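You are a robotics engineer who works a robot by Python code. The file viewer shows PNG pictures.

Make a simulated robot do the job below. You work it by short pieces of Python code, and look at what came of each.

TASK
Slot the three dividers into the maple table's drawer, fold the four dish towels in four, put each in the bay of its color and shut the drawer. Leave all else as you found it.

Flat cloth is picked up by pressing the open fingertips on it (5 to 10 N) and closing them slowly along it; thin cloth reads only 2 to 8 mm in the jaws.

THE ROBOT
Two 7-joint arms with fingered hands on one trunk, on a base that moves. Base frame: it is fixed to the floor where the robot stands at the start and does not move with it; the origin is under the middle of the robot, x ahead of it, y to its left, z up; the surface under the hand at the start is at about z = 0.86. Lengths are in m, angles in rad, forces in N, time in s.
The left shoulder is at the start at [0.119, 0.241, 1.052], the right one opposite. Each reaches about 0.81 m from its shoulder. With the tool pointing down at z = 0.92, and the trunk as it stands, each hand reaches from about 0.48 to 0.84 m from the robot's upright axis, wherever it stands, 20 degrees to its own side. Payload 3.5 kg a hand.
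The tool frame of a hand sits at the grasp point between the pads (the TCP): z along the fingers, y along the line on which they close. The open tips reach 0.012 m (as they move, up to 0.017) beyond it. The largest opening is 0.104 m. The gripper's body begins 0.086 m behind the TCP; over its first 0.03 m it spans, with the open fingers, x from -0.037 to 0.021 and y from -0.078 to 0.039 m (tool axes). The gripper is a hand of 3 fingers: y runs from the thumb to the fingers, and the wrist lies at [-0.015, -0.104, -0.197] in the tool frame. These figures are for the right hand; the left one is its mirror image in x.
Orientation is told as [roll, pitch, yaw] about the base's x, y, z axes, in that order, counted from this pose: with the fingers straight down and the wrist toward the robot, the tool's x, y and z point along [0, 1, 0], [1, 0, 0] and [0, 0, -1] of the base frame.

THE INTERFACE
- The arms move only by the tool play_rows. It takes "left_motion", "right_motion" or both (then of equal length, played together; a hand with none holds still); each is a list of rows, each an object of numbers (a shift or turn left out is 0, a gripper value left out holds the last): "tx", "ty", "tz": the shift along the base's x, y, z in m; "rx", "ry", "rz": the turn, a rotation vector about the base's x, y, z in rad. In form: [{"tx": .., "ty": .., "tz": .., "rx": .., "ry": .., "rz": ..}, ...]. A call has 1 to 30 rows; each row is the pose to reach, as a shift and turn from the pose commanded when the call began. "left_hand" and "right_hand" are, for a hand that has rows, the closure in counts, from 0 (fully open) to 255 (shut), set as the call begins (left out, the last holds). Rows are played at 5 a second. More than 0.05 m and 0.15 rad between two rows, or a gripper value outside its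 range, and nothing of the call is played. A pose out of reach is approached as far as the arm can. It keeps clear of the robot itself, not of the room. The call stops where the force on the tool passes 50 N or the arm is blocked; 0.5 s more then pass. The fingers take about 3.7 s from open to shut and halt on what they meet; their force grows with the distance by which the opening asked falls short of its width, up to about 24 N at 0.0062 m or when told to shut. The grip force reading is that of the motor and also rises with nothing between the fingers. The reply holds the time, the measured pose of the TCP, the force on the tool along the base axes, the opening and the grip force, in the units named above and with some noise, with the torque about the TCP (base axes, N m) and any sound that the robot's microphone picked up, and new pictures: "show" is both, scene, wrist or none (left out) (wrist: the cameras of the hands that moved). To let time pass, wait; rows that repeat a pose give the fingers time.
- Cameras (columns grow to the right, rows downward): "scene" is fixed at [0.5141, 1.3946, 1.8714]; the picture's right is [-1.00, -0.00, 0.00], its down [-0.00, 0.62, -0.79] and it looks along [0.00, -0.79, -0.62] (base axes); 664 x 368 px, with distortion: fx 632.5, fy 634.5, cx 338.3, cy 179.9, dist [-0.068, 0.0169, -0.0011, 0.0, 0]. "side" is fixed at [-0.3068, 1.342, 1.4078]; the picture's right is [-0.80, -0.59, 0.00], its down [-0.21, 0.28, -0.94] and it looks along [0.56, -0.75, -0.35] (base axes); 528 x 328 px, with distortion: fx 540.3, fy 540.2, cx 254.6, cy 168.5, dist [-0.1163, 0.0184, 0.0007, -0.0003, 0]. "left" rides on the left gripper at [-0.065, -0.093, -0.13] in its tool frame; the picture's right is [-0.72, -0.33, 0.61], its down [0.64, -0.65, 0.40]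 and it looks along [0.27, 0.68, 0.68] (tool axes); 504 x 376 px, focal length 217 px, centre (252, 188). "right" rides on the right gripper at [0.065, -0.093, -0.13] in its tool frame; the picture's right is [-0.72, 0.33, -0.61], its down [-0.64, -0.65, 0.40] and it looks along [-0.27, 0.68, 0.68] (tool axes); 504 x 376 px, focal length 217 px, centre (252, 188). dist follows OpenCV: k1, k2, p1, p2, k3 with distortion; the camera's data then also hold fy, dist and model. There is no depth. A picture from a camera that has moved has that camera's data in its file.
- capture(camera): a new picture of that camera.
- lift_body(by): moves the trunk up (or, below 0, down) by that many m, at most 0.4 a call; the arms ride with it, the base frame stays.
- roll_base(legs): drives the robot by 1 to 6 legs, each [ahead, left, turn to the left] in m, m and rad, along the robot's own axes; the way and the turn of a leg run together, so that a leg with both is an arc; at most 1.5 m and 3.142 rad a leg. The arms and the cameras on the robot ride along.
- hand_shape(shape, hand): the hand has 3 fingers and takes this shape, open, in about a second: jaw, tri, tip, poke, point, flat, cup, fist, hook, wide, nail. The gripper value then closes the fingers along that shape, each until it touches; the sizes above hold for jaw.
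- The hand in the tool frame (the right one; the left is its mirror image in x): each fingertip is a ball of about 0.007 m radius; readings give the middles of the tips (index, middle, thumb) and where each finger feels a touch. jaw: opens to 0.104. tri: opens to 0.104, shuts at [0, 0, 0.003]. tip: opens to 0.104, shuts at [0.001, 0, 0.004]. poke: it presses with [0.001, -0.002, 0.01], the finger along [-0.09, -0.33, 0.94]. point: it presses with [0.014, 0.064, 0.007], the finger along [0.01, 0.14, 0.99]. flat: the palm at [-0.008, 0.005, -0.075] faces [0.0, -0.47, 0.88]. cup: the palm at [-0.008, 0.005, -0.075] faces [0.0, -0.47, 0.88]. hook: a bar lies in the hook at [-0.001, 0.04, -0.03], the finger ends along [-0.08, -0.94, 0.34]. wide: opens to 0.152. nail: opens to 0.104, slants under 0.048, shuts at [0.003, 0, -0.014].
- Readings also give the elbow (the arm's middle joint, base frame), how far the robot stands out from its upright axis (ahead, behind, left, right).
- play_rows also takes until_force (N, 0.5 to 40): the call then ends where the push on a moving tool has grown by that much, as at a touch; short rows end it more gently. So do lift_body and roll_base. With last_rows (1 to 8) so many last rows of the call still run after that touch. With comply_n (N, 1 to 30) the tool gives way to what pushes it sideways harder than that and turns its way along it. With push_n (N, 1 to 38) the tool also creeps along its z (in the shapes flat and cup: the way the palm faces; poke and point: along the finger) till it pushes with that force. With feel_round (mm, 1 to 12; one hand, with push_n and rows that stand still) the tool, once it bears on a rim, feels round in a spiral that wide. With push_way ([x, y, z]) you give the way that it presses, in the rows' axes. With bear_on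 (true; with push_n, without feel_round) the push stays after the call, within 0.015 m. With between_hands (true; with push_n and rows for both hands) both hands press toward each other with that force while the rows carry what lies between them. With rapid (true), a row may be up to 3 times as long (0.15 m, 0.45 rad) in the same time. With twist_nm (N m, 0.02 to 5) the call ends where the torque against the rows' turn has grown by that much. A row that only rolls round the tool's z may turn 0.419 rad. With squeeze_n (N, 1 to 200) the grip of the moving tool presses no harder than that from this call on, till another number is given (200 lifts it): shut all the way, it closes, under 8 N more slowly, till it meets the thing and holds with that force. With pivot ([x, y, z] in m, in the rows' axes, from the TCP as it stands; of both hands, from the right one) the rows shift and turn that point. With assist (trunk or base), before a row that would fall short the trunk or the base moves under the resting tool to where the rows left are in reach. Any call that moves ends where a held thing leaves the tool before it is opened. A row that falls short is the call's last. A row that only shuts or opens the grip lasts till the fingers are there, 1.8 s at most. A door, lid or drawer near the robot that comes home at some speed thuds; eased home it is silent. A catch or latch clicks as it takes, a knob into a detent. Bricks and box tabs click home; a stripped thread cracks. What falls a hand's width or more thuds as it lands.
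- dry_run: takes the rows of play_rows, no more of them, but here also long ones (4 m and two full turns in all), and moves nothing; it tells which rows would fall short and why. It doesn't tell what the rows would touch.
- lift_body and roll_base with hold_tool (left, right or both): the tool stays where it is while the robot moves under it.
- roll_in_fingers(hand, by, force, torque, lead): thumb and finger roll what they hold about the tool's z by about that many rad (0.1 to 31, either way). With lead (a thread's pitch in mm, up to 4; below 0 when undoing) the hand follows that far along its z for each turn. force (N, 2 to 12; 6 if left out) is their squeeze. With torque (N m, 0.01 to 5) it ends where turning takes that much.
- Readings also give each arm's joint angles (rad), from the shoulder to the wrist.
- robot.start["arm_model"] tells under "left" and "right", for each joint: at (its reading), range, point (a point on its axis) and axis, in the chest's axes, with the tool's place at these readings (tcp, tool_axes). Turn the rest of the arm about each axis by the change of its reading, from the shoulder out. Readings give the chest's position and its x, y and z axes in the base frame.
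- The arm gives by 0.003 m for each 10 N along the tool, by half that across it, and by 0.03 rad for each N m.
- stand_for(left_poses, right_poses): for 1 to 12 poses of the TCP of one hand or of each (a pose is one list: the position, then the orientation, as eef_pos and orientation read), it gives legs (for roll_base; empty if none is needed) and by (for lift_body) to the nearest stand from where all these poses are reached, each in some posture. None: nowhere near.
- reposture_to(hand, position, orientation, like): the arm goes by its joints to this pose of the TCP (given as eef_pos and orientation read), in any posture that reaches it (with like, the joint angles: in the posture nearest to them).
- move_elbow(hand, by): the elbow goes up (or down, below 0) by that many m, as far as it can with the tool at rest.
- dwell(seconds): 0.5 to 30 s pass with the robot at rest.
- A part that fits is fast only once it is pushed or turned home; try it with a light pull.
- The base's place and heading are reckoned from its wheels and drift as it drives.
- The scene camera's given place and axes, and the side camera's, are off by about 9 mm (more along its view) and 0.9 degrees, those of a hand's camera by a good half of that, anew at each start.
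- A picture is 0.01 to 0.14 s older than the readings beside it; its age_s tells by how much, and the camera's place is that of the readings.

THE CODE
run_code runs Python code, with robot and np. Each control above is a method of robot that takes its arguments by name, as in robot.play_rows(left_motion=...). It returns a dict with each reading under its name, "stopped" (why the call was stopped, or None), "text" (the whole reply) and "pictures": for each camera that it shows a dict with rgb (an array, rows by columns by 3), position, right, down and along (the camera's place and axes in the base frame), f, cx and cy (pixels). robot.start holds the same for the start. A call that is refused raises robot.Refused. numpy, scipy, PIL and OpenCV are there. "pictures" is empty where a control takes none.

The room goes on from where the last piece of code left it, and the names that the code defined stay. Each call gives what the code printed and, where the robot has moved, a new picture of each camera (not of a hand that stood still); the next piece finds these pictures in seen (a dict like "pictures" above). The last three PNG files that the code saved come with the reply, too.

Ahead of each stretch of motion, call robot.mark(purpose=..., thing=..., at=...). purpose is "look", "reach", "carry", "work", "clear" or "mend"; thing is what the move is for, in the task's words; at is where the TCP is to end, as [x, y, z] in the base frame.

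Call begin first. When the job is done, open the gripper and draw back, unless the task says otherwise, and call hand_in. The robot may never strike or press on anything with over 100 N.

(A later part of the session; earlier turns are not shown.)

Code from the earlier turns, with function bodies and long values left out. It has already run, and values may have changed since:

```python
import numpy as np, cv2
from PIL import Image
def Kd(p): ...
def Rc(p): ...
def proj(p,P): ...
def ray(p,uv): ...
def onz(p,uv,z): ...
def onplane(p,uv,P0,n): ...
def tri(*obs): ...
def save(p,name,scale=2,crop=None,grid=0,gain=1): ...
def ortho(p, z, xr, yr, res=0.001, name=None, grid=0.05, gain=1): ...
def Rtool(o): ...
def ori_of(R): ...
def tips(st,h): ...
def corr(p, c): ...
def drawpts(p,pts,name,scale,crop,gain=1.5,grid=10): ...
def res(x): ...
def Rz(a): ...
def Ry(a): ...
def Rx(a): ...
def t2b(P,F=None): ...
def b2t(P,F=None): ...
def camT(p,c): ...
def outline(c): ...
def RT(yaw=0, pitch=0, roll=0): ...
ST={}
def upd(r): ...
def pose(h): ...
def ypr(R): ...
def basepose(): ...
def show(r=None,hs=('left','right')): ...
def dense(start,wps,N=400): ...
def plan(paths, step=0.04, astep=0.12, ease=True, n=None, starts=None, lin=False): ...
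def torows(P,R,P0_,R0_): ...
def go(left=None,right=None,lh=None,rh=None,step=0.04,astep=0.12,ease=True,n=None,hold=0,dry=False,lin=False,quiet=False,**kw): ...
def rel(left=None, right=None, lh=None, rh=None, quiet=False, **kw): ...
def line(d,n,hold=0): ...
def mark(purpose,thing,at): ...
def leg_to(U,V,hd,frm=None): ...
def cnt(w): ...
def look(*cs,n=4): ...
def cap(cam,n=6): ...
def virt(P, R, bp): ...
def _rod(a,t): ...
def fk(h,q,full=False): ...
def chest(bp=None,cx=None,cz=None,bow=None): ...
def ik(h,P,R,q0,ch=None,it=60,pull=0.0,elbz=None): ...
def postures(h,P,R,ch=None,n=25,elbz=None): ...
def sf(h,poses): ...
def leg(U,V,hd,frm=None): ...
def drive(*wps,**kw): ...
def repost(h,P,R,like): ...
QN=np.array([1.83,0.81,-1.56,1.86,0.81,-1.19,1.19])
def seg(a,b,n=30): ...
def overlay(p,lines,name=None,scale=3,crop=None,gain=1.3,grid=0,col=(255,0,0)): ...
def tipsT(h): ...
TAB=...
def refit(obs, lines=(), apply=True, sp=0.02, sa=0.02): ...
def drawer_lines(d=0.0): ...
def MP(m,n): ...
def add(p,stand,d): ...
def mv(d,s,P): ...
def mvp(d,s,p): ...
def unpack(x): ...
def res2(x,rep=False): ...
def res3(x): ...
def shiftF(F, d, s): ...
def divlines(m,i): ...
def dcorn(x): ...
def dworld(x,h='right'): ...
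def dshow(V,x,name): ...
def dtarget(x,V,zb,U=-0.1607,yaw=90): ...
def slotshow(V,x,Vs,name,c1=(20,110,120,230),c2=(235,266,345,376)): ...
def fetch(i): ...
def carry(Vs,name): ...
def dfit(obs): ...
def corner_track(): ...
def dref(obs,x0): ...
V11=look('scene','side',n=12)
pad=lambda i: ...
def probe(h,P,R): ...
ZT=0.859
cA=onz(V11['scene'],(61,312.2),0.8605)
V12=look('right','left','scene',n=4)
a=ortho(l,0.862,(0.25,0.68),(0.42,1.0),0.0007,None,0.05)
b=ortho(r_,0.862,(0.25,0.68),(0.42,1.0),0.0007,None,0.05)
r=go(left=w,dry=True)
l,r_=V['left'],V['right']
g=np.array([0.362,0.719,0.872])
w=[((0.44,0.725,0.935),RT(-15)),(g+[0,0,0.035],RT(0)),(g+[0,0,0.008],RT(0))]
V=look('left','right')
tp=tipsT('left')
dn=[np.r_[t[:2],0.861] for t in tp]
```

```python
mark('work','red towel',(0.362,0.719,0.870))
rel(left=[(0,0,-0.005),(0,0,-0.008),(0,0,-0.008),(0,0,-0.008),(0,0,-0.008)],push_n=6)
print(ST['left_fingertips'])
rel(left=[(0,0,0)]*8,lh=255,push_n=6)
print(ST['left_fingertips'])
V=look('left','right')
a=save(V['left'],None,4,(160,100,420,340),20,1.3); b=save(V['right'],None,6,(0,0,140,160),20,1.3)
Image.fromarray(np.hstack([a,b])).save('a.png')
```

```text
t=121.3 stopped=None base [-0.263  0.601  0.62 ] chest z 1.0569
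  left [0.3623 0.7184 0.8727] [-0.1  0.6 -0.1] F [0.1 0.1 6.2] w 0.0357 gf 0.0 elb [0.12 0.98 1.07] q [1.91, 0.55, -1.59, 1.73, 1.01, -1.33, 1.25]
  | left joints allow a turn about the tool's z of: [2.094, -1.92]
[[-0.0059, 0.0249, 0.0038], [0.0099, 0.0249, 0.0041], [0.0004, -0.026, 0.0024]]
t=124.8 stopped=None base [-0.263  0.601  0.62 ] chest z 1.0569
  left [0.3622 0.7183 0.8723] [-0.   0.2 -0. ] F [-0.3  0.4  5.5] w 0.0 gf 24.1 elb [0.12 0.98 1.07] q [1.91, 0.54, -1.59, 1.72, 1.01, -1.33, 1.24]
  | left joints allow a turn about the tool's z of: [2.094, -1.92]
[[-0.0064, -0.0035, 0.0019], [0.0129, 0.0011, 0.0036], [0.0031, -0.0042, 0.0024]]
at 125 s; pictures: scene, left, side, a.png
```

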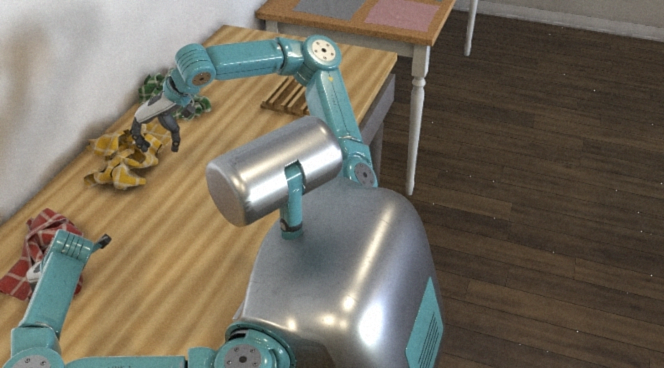

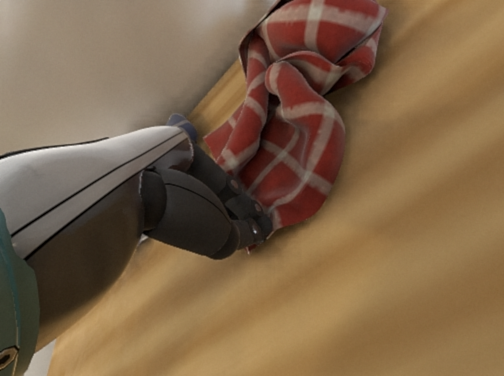

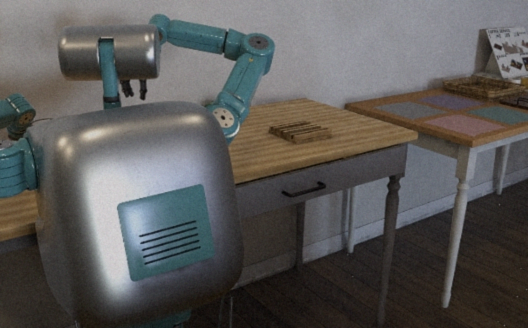

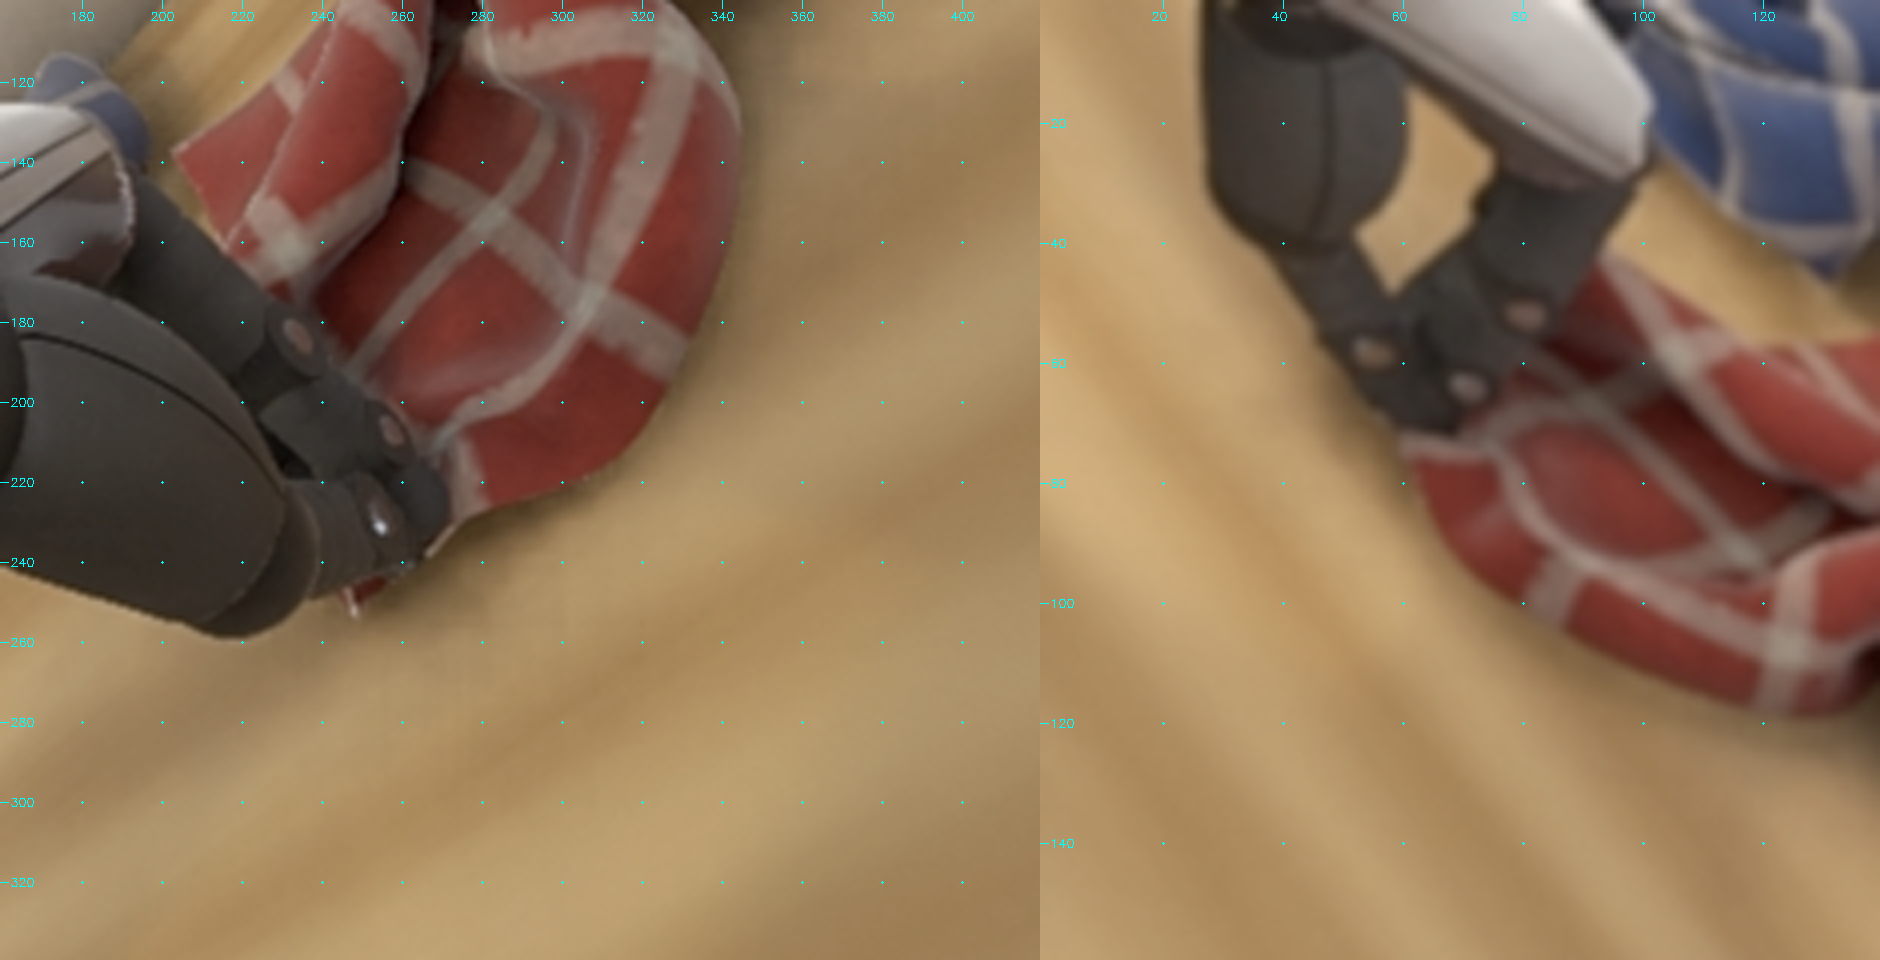

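```python
mark('work','red towel',(0.33,0.75,1.3))
P,R=pose('left')
go(left=[(P+[-0.003,0.002,0.03],R),(P+[-0.02,0.015,0.12],RT(-8))],step=0.03)
V=look('left','right')
a=save(V['left'],None,3,(160,60,460,376),20,1.3); b=save(V['right'],None,4,(0,0,240,237),20,1.3)
Image.fromarray(np.hstack([a,b])).save('a.png')
```

```text
t=126.5 stopped=None base [-0.263  0.601  0.62 ] chest z 1.0563
  left [0.3418 0.734  0.9885] [-7.9 -0.1  0.2] F [ 0.3 -0.2 -0.3] w 0.0 gf 24.4 elb [0.1  1.   1.12] q [2.1, 0.61, -1.45, 1.73, 1.27, -1.44, 0.98]
  | left joints allow a turn about the tool's z of: [1.92, -1.92]
at 127 s; pictures: scene, left, side, a.png
```

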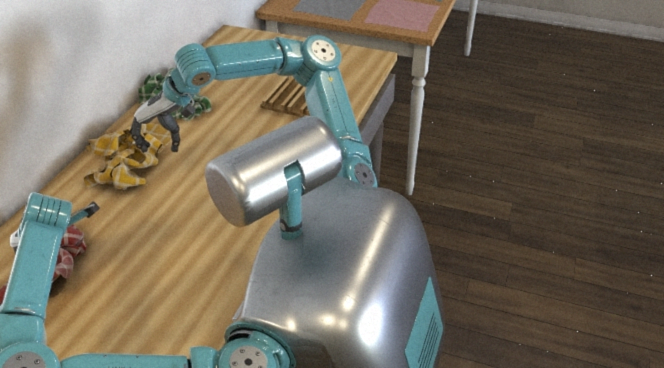

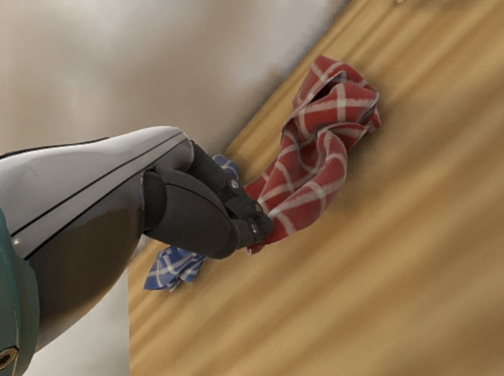

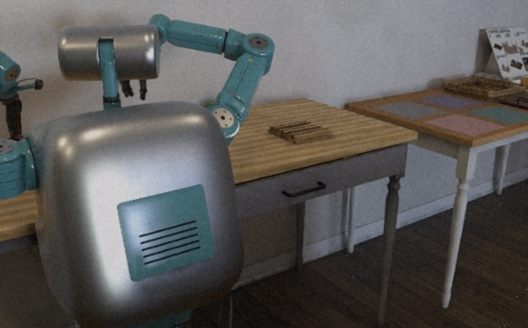

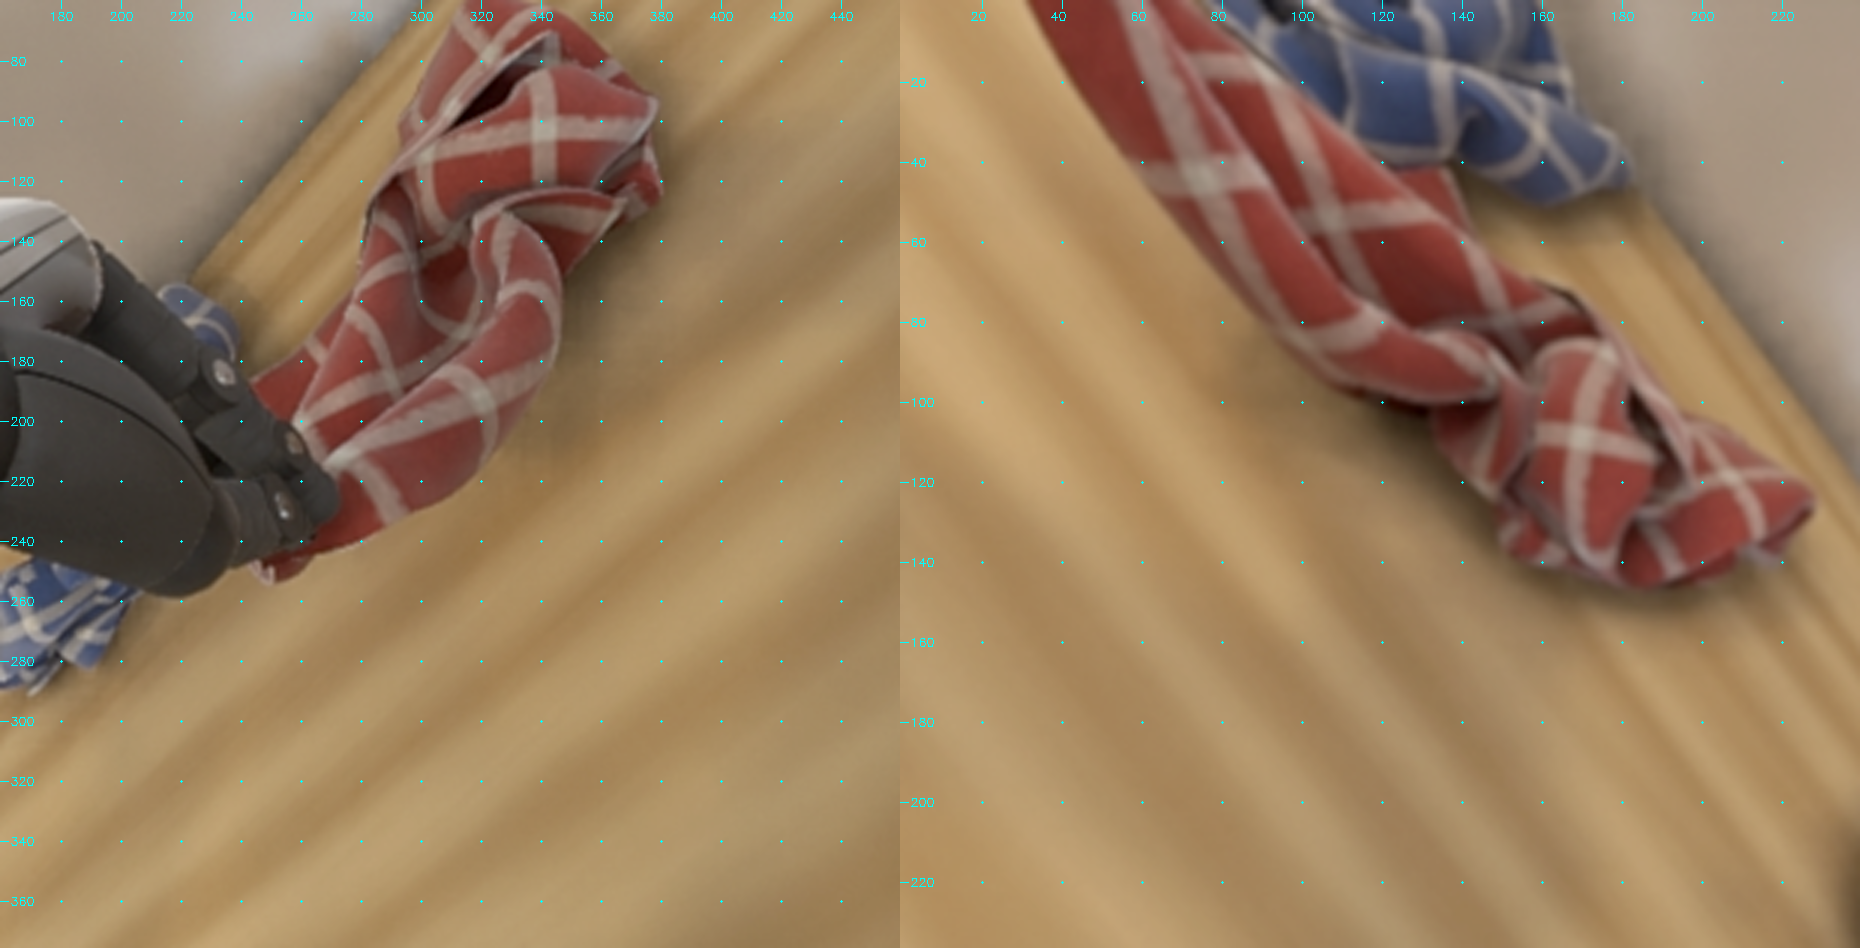

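```python
wl=[((0.33,0.70,1.2),RT(-35,25)),((0.30,0.62,1.42),RT(-60,50))]
wr=[((0.24,0.36,1.09),RT(40,20)),((0.20,0.33,1.14),RT(65,42))]
r=go(left=wl,right=wr,dry=True)
print(proj(V11['scene'],np.array([(0.3,0.62,1.42),(0.3,0.62,0.9)])))
if 'every row' in r['text']:
    mark('work','red towel',wl[-1][0]); go(left=wl,right=wr,step=0.035)
    V=look('left','right','scene')
    save(V['right'],'a.png',3,None,20,1.3); save(V['scene'],'b.png',4,(0,0,300,368),20,1.2)
```

```text
13 rows: every row is in reach
left fingertips at the last pose, as now bent (base frame): [[0.996, 0.509, 1.416], [1.015, 0.508, 1.419], [1.005, 0.511, 1.417]]
right fingertips at the last pose, as now bent (base frame): [[0.827, 0.291, 1.158], [0.84, 0.279, 1.158], [0.798, 0.251, 1.115]]
[[ 36.1665  39.312 ]
 [109.9584 264.9184]]
t=130.7 stopped=None base [-0.263  0.601  0.62 ] chest z 1.0559
  left [0.3001 0.6196 1.4203] [-59.8  50.2  -0.3] F [-0.4  0.7 -1.1] w 0.0 gf 24.0 elb [0.09 0.91 1.23] q [2.43, 0.27, -0.83, 0.91, 1.78, -1.09, -0.11]
  right [0.1987 0.33   1.1395] [65.2 42.2 -0.1] F [-0.3  0.4 -2.2] w 0.0504 gf 0.1 elb [-0.11  0.06  1.07] q [2.46, 1.53, -1.62, 1.88, 2.67, -1.0, -0.76]
  | left joints allow a turn about the tool's z of: [0.349, -1.571]
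  | right joints allow a turn about the tool's z of: [3.491, -2.269]
at 135 s; pictures: scene, right, left, side, a.png, b.png
```

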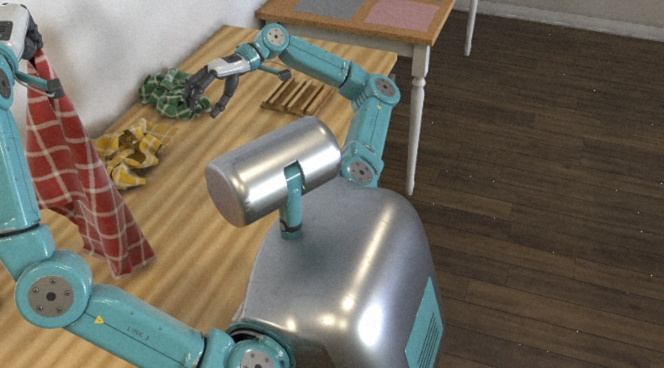

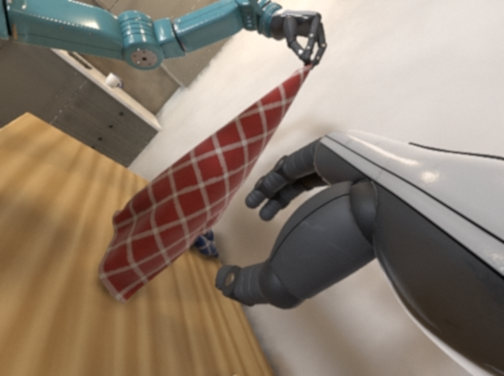

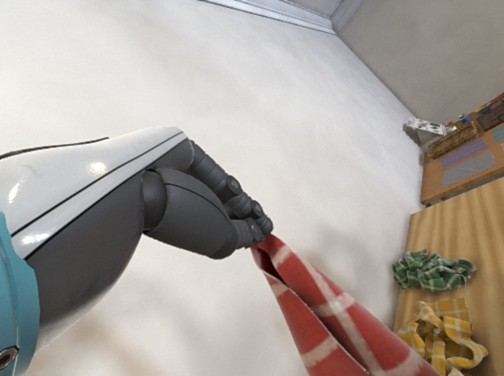

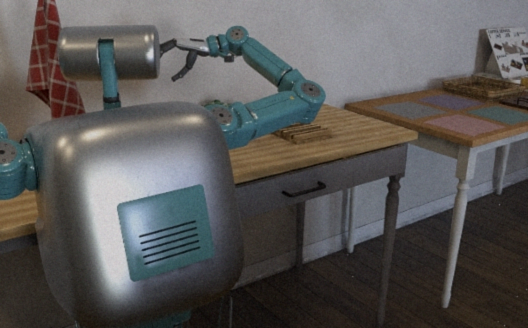

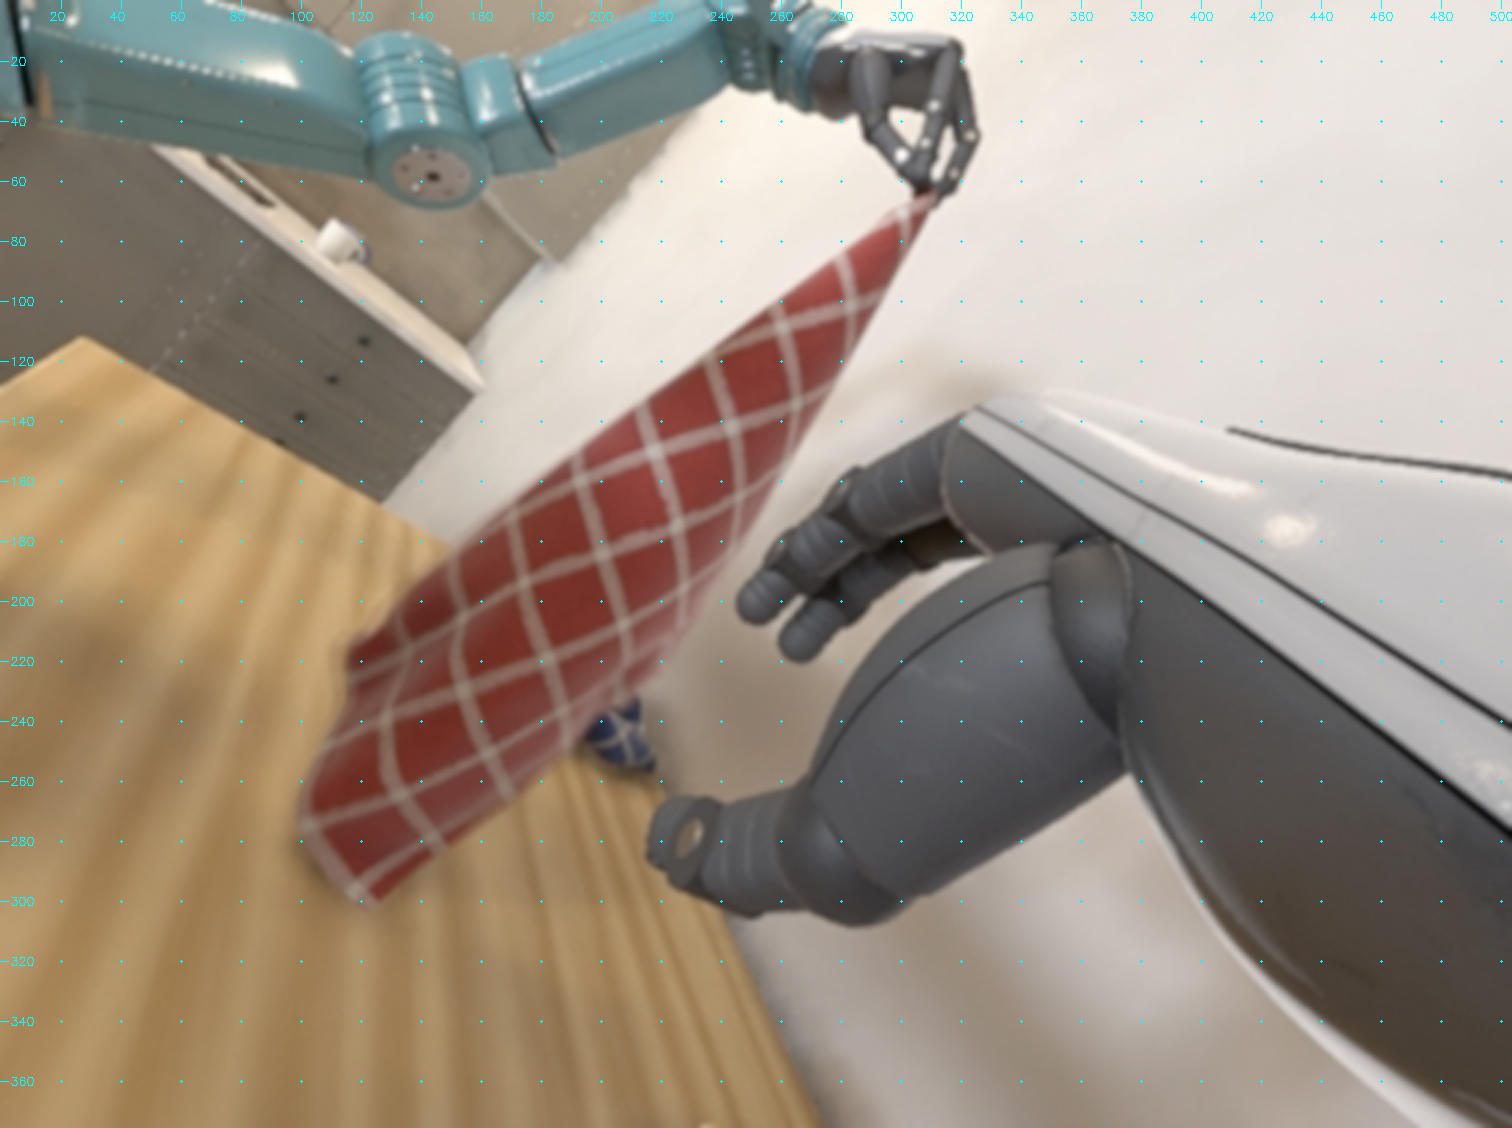

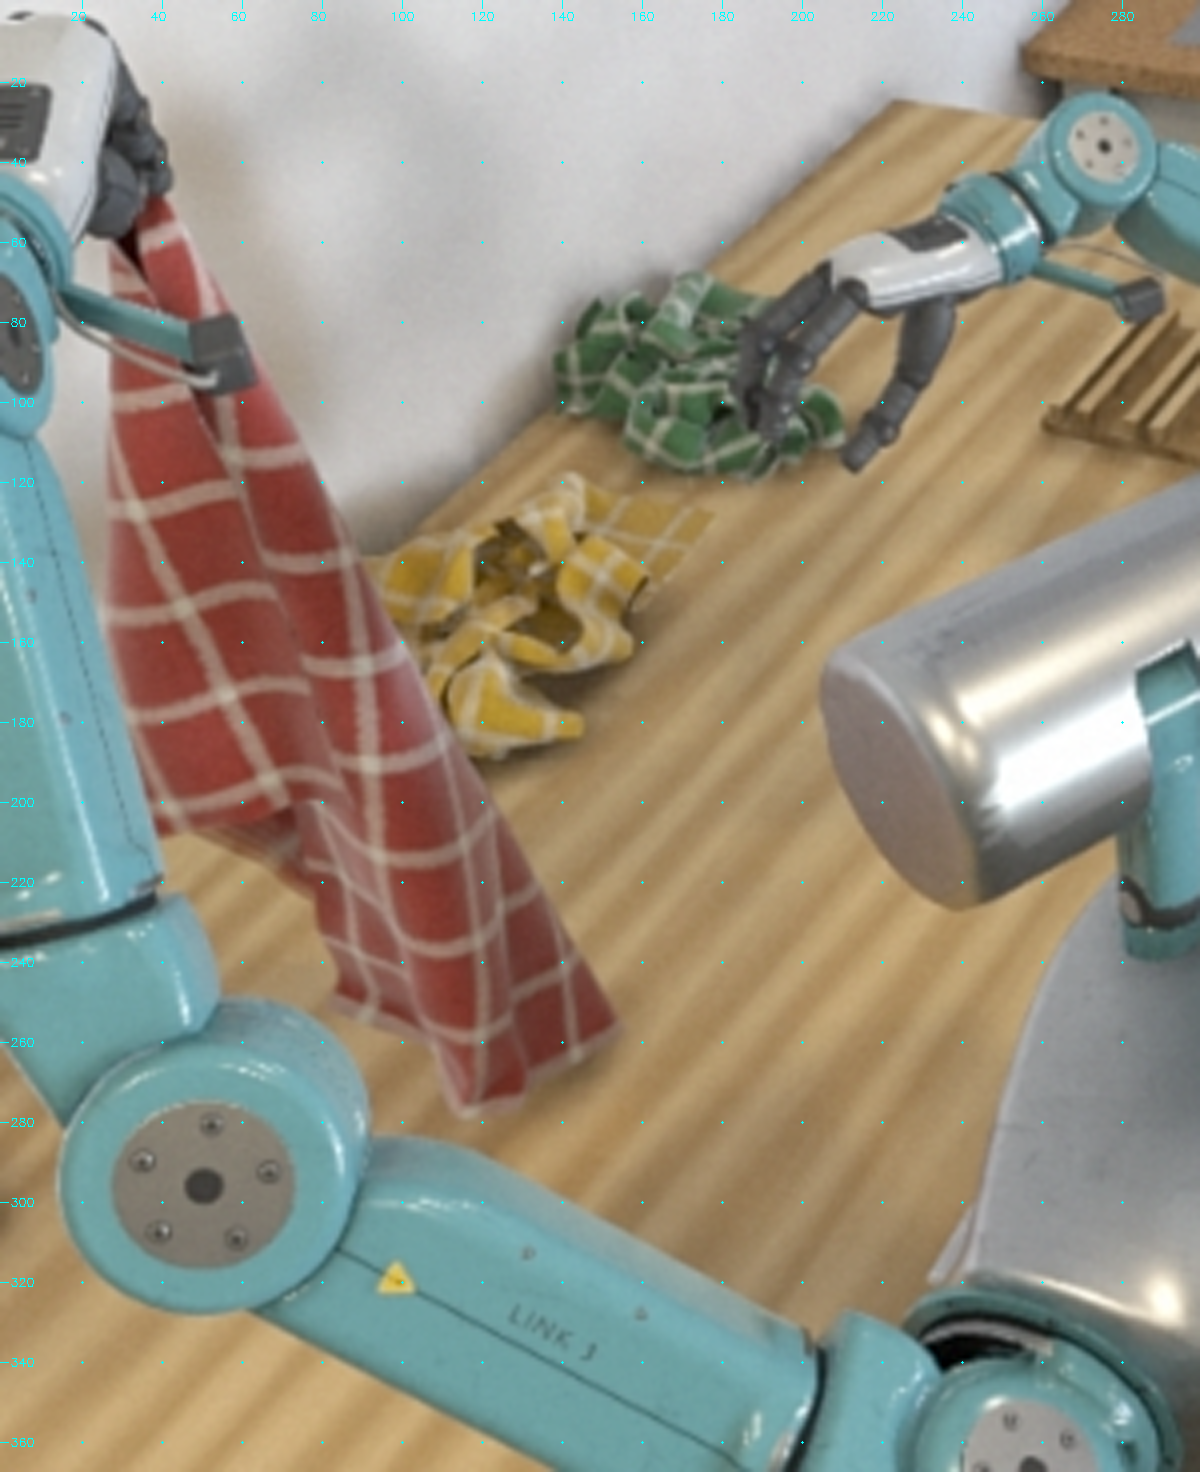

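```python
lib9=r'''
def vcam(p,target,f=600,W=700,H=900):
    a=np.array(target,float)-p['position']; a/=np.linalg.norm(a)
    r=np.cross(a,[0,0,1.]); r/=np.linalg.norm(r); d=np.cross(a,r)
    q={'position':p['position'],'right':r,'down':d,'along':a,'f':f,'cx':W/2,'cy':H/2,'name':p['name']}
    u,v=np.meshgrid(np.arange(W),np.arange(H)); X=p['position']+((u-W/2)/f)[...,None]*r+((v-H/2)/f)[...,None]*d+a
    uv=np.nan_to_num(proj(p,X),nan=-100).astype(np.float32)
    q['rgb']=cv2.remap(np.asarray(p['rgb']),uv[...,0],uv[...,1],cv2.INTER_CUBIC); return q
def hcat(ims,name):
    H=max(i.shape[0] for i in ims); Image.fromarray(np.hstack([np.pad(i,((0,H-i.shape[0]),(0,0),(0,0))) for i in ims])).save(name)
def views(V,target,size=(0.4,0.66),px=1300,name='a.png',cs=None,gain=1.3,pts=()):
    Q={}; ims=[]
    for c in (cs or V):
        p=V[c]; d=np.linalg.norm(np.array(target)-p['position']); Q[c]=vcam(p,target,px*d,int(size[0]*px),int(size[1]*px))
        im=overlay(Q[c],list(pts),None,1,None,gain,50,(0,255,0)); cv2.putText(im,c,(30,50),0,.7,(255,255,0),2); ims.append(im)
    hcat(ims,name); return Q
'''
open('lib.py','a').write(lib9); exec(lib9)
V=look('left','right','scene','side',n=3)
Q=views(V,(0.3,0.62,1.13),(0.36,0.66),1300,'a.png',['scene','side','right'],1.5)
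```

```text
at 135 s; pictures: a.png
```

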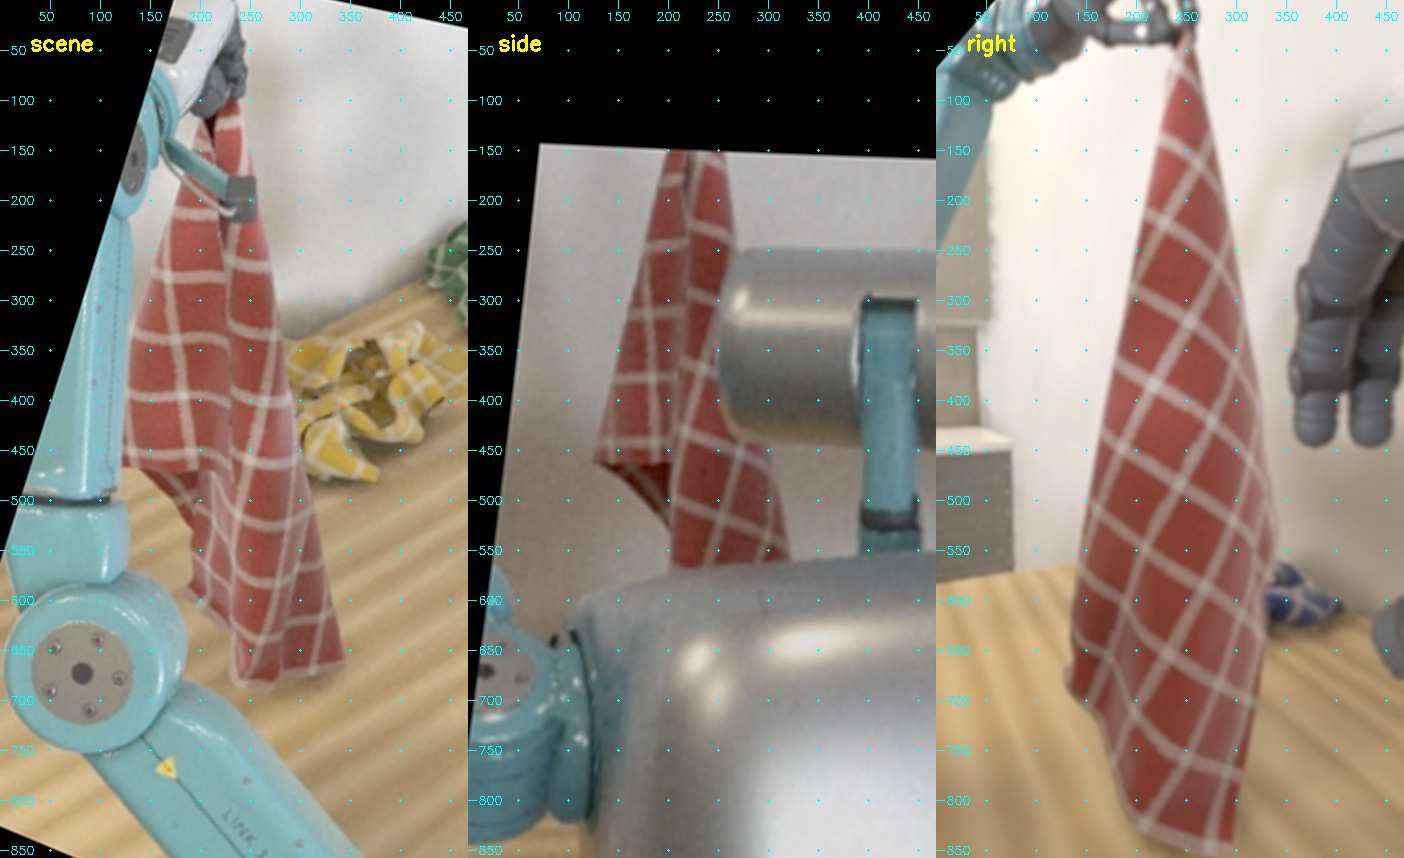

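```python
A_=pose('left')[0]
C_,e=tri((Q['scene'],(345,667)),(Q['right'],(296,848))); print('C',C_,e,np.linalg.norm(C_-A_))
print('bulge',tri((Q['scene'],(240,686)),(Q['right'],(131,685))))
print('fold',tri((Q['scene'],(120,464)),(Q['side'],(127,461))))
def onsphere(p,uv,c,r):
    d=ray(p,uv); o=p['position']-c; b=o@d; disc=b*b-(o@o-r*r)
    return [p['position']+d*(-b+s*np.sqrt(max(disc,0))) for s in(-1,1)]
for L in(0.44,0.46,0.48,0.50): print(L,onsphere(Q['scene'],(188,596),A_,L)[1])
Q2=views(V,(0.3,0.62,1.02),(0.3,0.36),2400,'a.png',['scene','right'],1.5)
```

```text
C [0.2771 0.5207 0.8501] [20.5, 30.2] 0.5792039734154779
bulge (array([0.2357, 0.6662, 0.9245]), [9.3, 9.8])
fold (array([0.3551, 0.6915, 1.0994]), [3.2, 3.1])
0.44 [0.3053 0.6655 0.9827]
0.46 [0.3232 0.6504 0.9619]
0.48 [0.34   0.6361 0.9422]
0.5 [0.3562 0.6225 0.9235]
at 135 s; pictures: a.png
```

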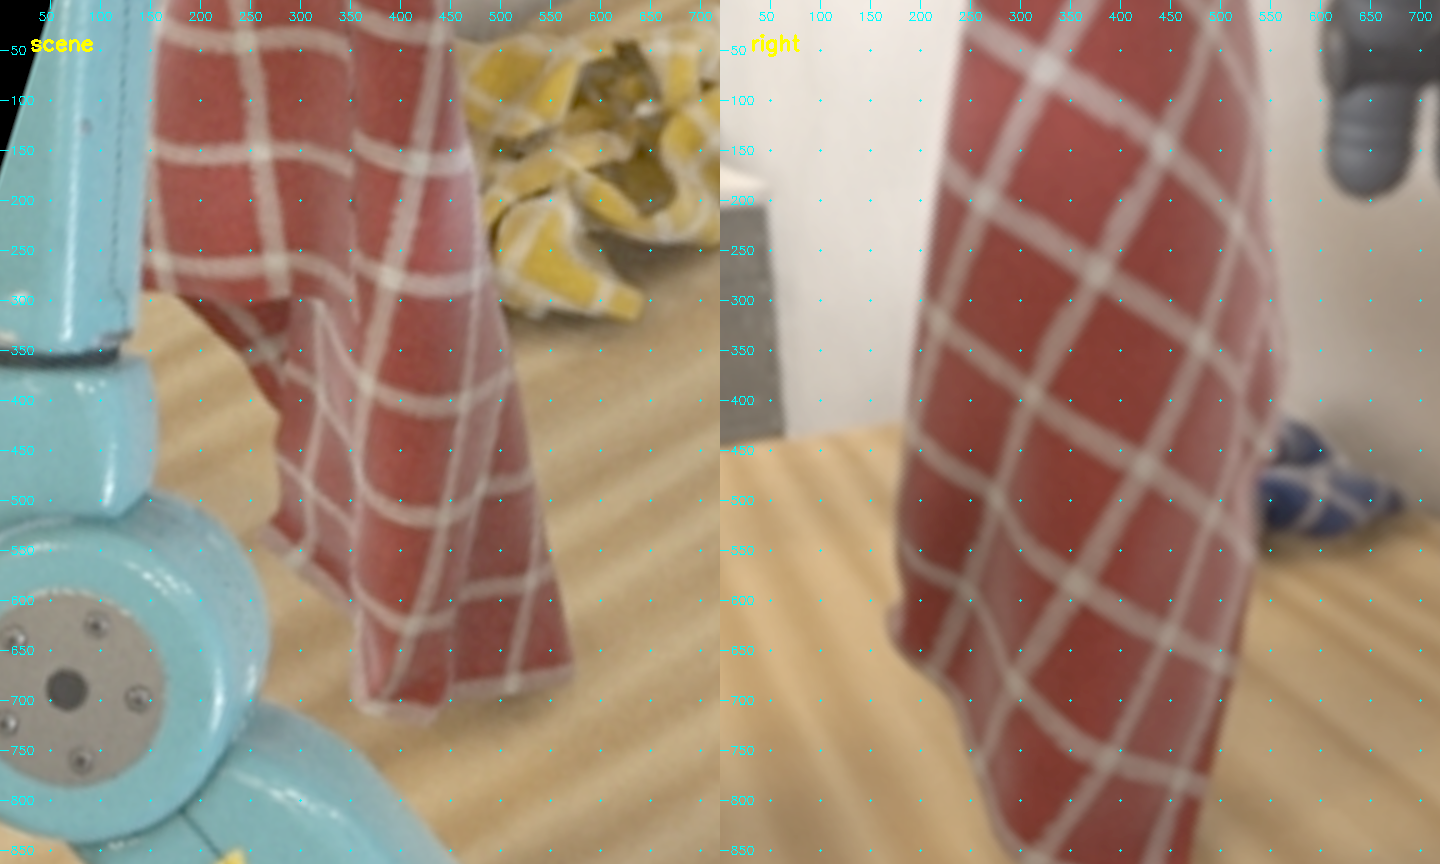

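```python
wl=[((0.295,0.74,1.36),RT(-60,42)),((0.285,0.87,1.22),RT(-60,25)),((0.28,0.95,1.08),RT(-60,10))]
wr=[((0.22,0.35,1.11),RT(62,28)),((0.24,0.40,1.05),RT(62,12)),((0.26,0.45,0.99),RT(62,0))]
r=go(left=wl,right=wr,dry=True)
if r['text'].count('every row'):
    mark('reach','red towel',(0.28,0.53,0.872)); go(left=wl,right=wr,step=0.033,rh=cnt(0.036))
    V=look('left','right',n=3)
    hcat([ortho(V[c],0.862,(0.08,0.5),(0.4,1.0),0.0007,None,0.05,1.2) for c in('left','right')],'a.png')
```

```text
14 rows: every row is in reach
left fingertips at the last pose, as now bent (base frame): [[1.082, 0.831, 1.077], [1.103, 0.828, 1.075], [1.091, 0.832, 1.079]]
right fingertips at the last pose, as now bent (base frame): [[0.929, 0.388, 0.986], [0.941, 0.375, 0.986], [0.886, 0.339, 0.987]]
t=139.1 stopped=None base [-0.263  0.601  0.62 ] chest z 1.0556
  left [0.2801 0.9504 1.0797] [-60.2  10.1   0.1] F [ 0.2 -0.3 -0.5] w 0.0 gf 23.6 elb [0.01 1.1  1.07] q [1.89, 1.07, -0.86, 1.37, 1.97, -1.64, -0.58]
  right [0.2596 0.4504 0.9897] [62.  -0.  -0.1] F [ 0.7 -0.5  0.5] w 0.0365 gf 0.0 elb [0.04 0.15 1.16] q [2.44, 0.91, -1.87, 1.87, 2.07, -1.0, -0.18]
  | left joints allow a turn about the tool's z of: [0.698, -3.316]
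  | right joints allow a turn about the tool's z of: [3.491, -2.443]
at 140 s; pictures: scene, right, left, side, a.png
```

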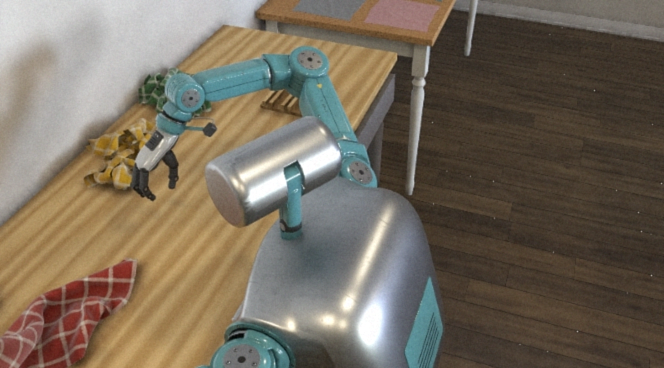

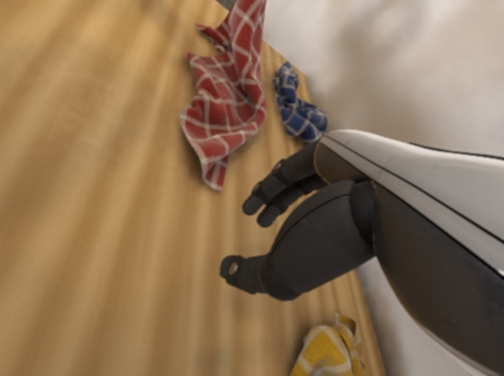

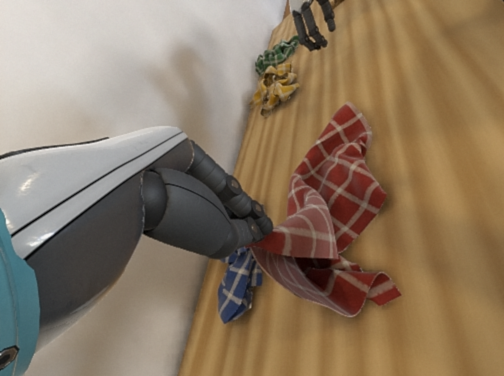

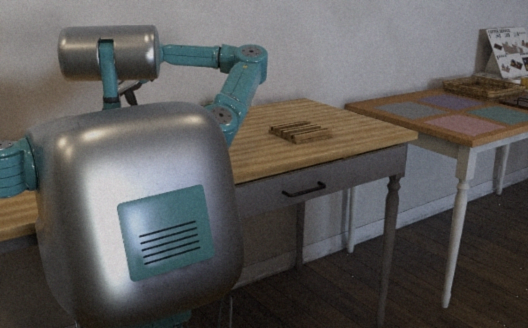

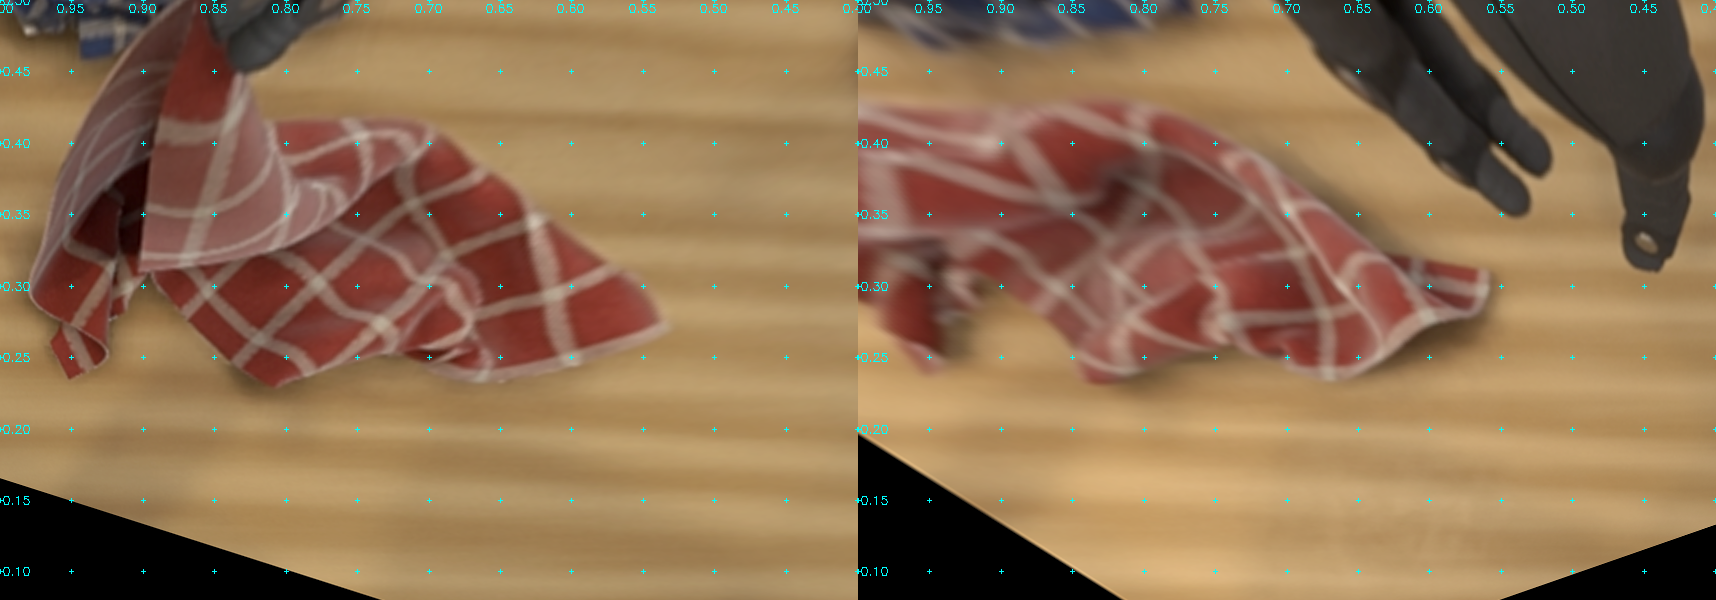

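```python
V=look('left','right','scene',n=5)
hcat([save(V['left'],None,4,(240,90,420,330),20,1.3),save(V['right'],None,5,(160,0,290,195),20,1.3)],'a.png')
save(V['scene'],'b.png',7,(0,245,150,368),20,1.3);
```

```text
at 140 s; pictures: a.png, b.png
```

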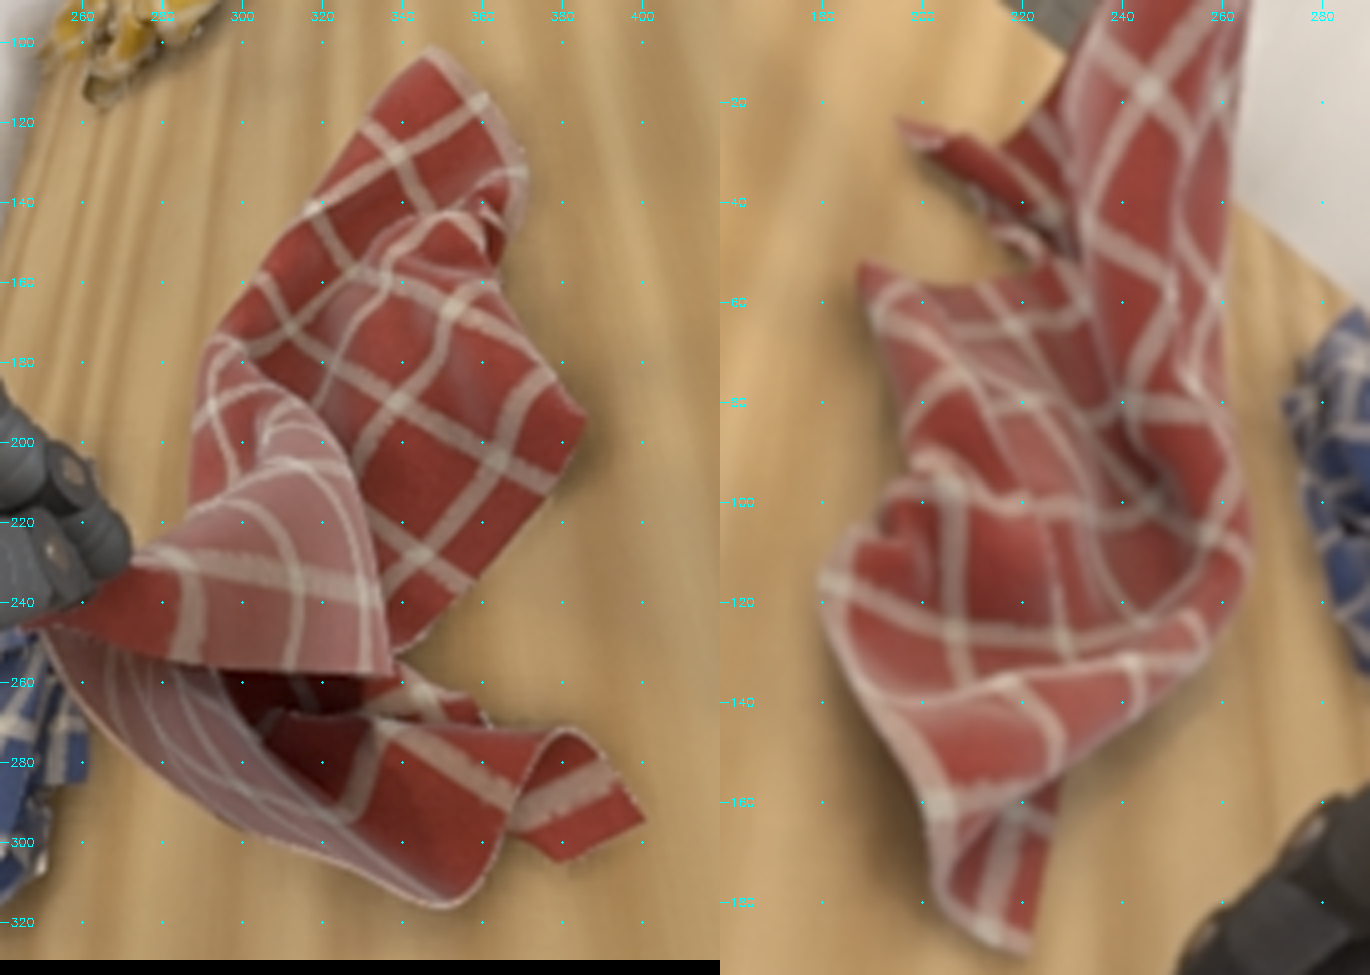

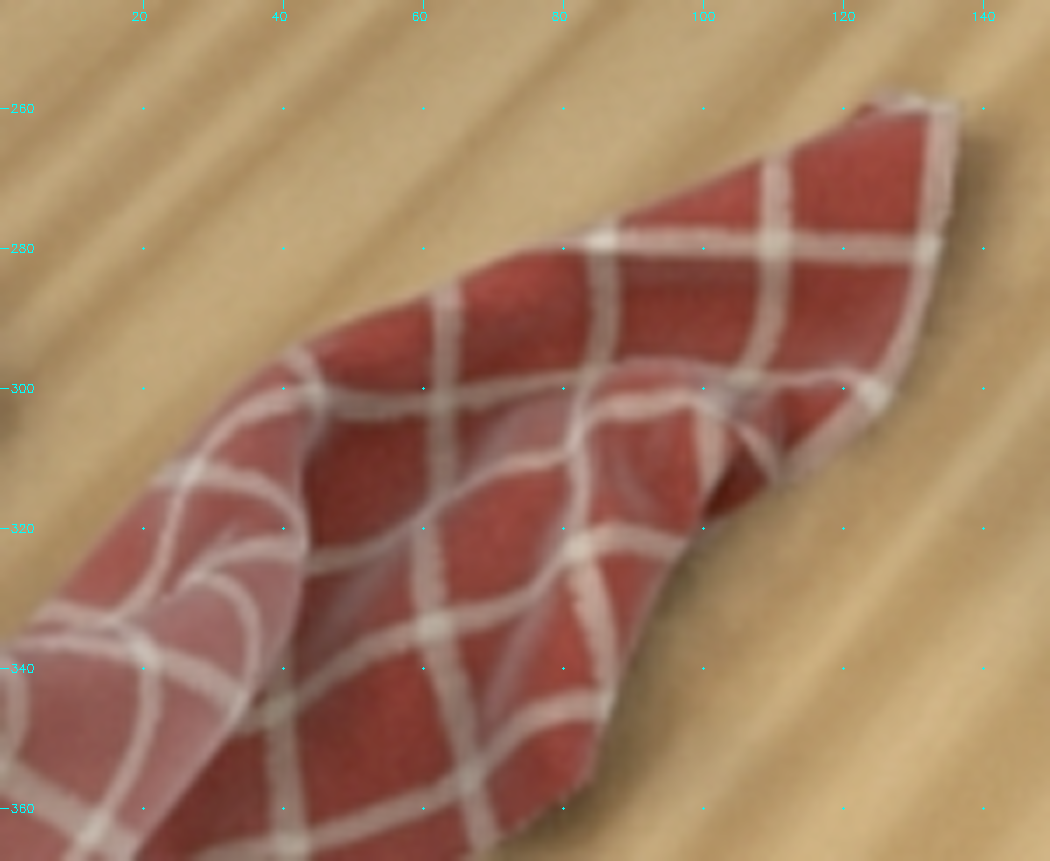

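```python
l,r_=V['left'],V['right']
print('B',tri((l,(401,294)),(r_,(194.5,23.3))))
for uv in [(197.5,30),(203,29)]: print('E',tri((l,(380,305)),(r_,uv)))
print('E on table',onz(l,(380,305),0.862),proj(r_,onz(l,(380,305),0.862)))
print('hump',tri((l,(381,271.5)),(r_,(207,26))))
print('C',onz(r_,(222,190),0.862),'upper',tri((l,(347,100)),(r_,(202,175)),(V['scene'],(136.5,259.5))))
print('fold',tri((l,(386,195)),(r_,(187.5,52))))
for bp in [(-0.263,0.601,0),(-0.263,0.8,0),(-0.263,0.9,0)]:
    q,e,el,m=ik('right',(0.245,0.94,0.872),RT(45),QN,chest(bp),100,0.3); print(bp,q.round(2),round(e,3),el.round(2))
```

```text
B (array([0.2358, 0.9513, 0.8622]), [1.2, 0.6])
E (array([0.2561, 0.9632, 0.8503]), [6.0, 3.1])
E (array([0.2599, 0.9641, 0.8576]), [0.8, 0.4])
E on table [0.2595 0.9648 0.862 ] [204.1603  27.1176]
hump (array([0.2526, 0.9298, 0.882 ]), [4.6, 2.5])
C [0.3121 0.5601 0.862 ] upper (array([0.2678, 0.5655, 0.8815]), [3.5, 2.6, 3.4])
fold (array([0.2279, 0.8177, 0.8737]), [0.5, 0.3])
(-0.263, 0.601, 0) [ 1.89 -0.4  -1.53  0.58  1.23 -1.05  0.6 ] 0.274 [0.12 0.51 1.06]
(-0.263, 0.8, 0) [ 1.86  0.04 -1.51  1.63  1.1  -1.19  0.88] 0.0 [0.16 0.58 1.05]
(-0.263, 0.9, 0) [ 1.83  0.37 -1.48  1.92  1.11 -1.2   0.83] 0.0 [0.15 0.58 1.04]
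at 140 s; pictures: none, as the robot has not moved
```

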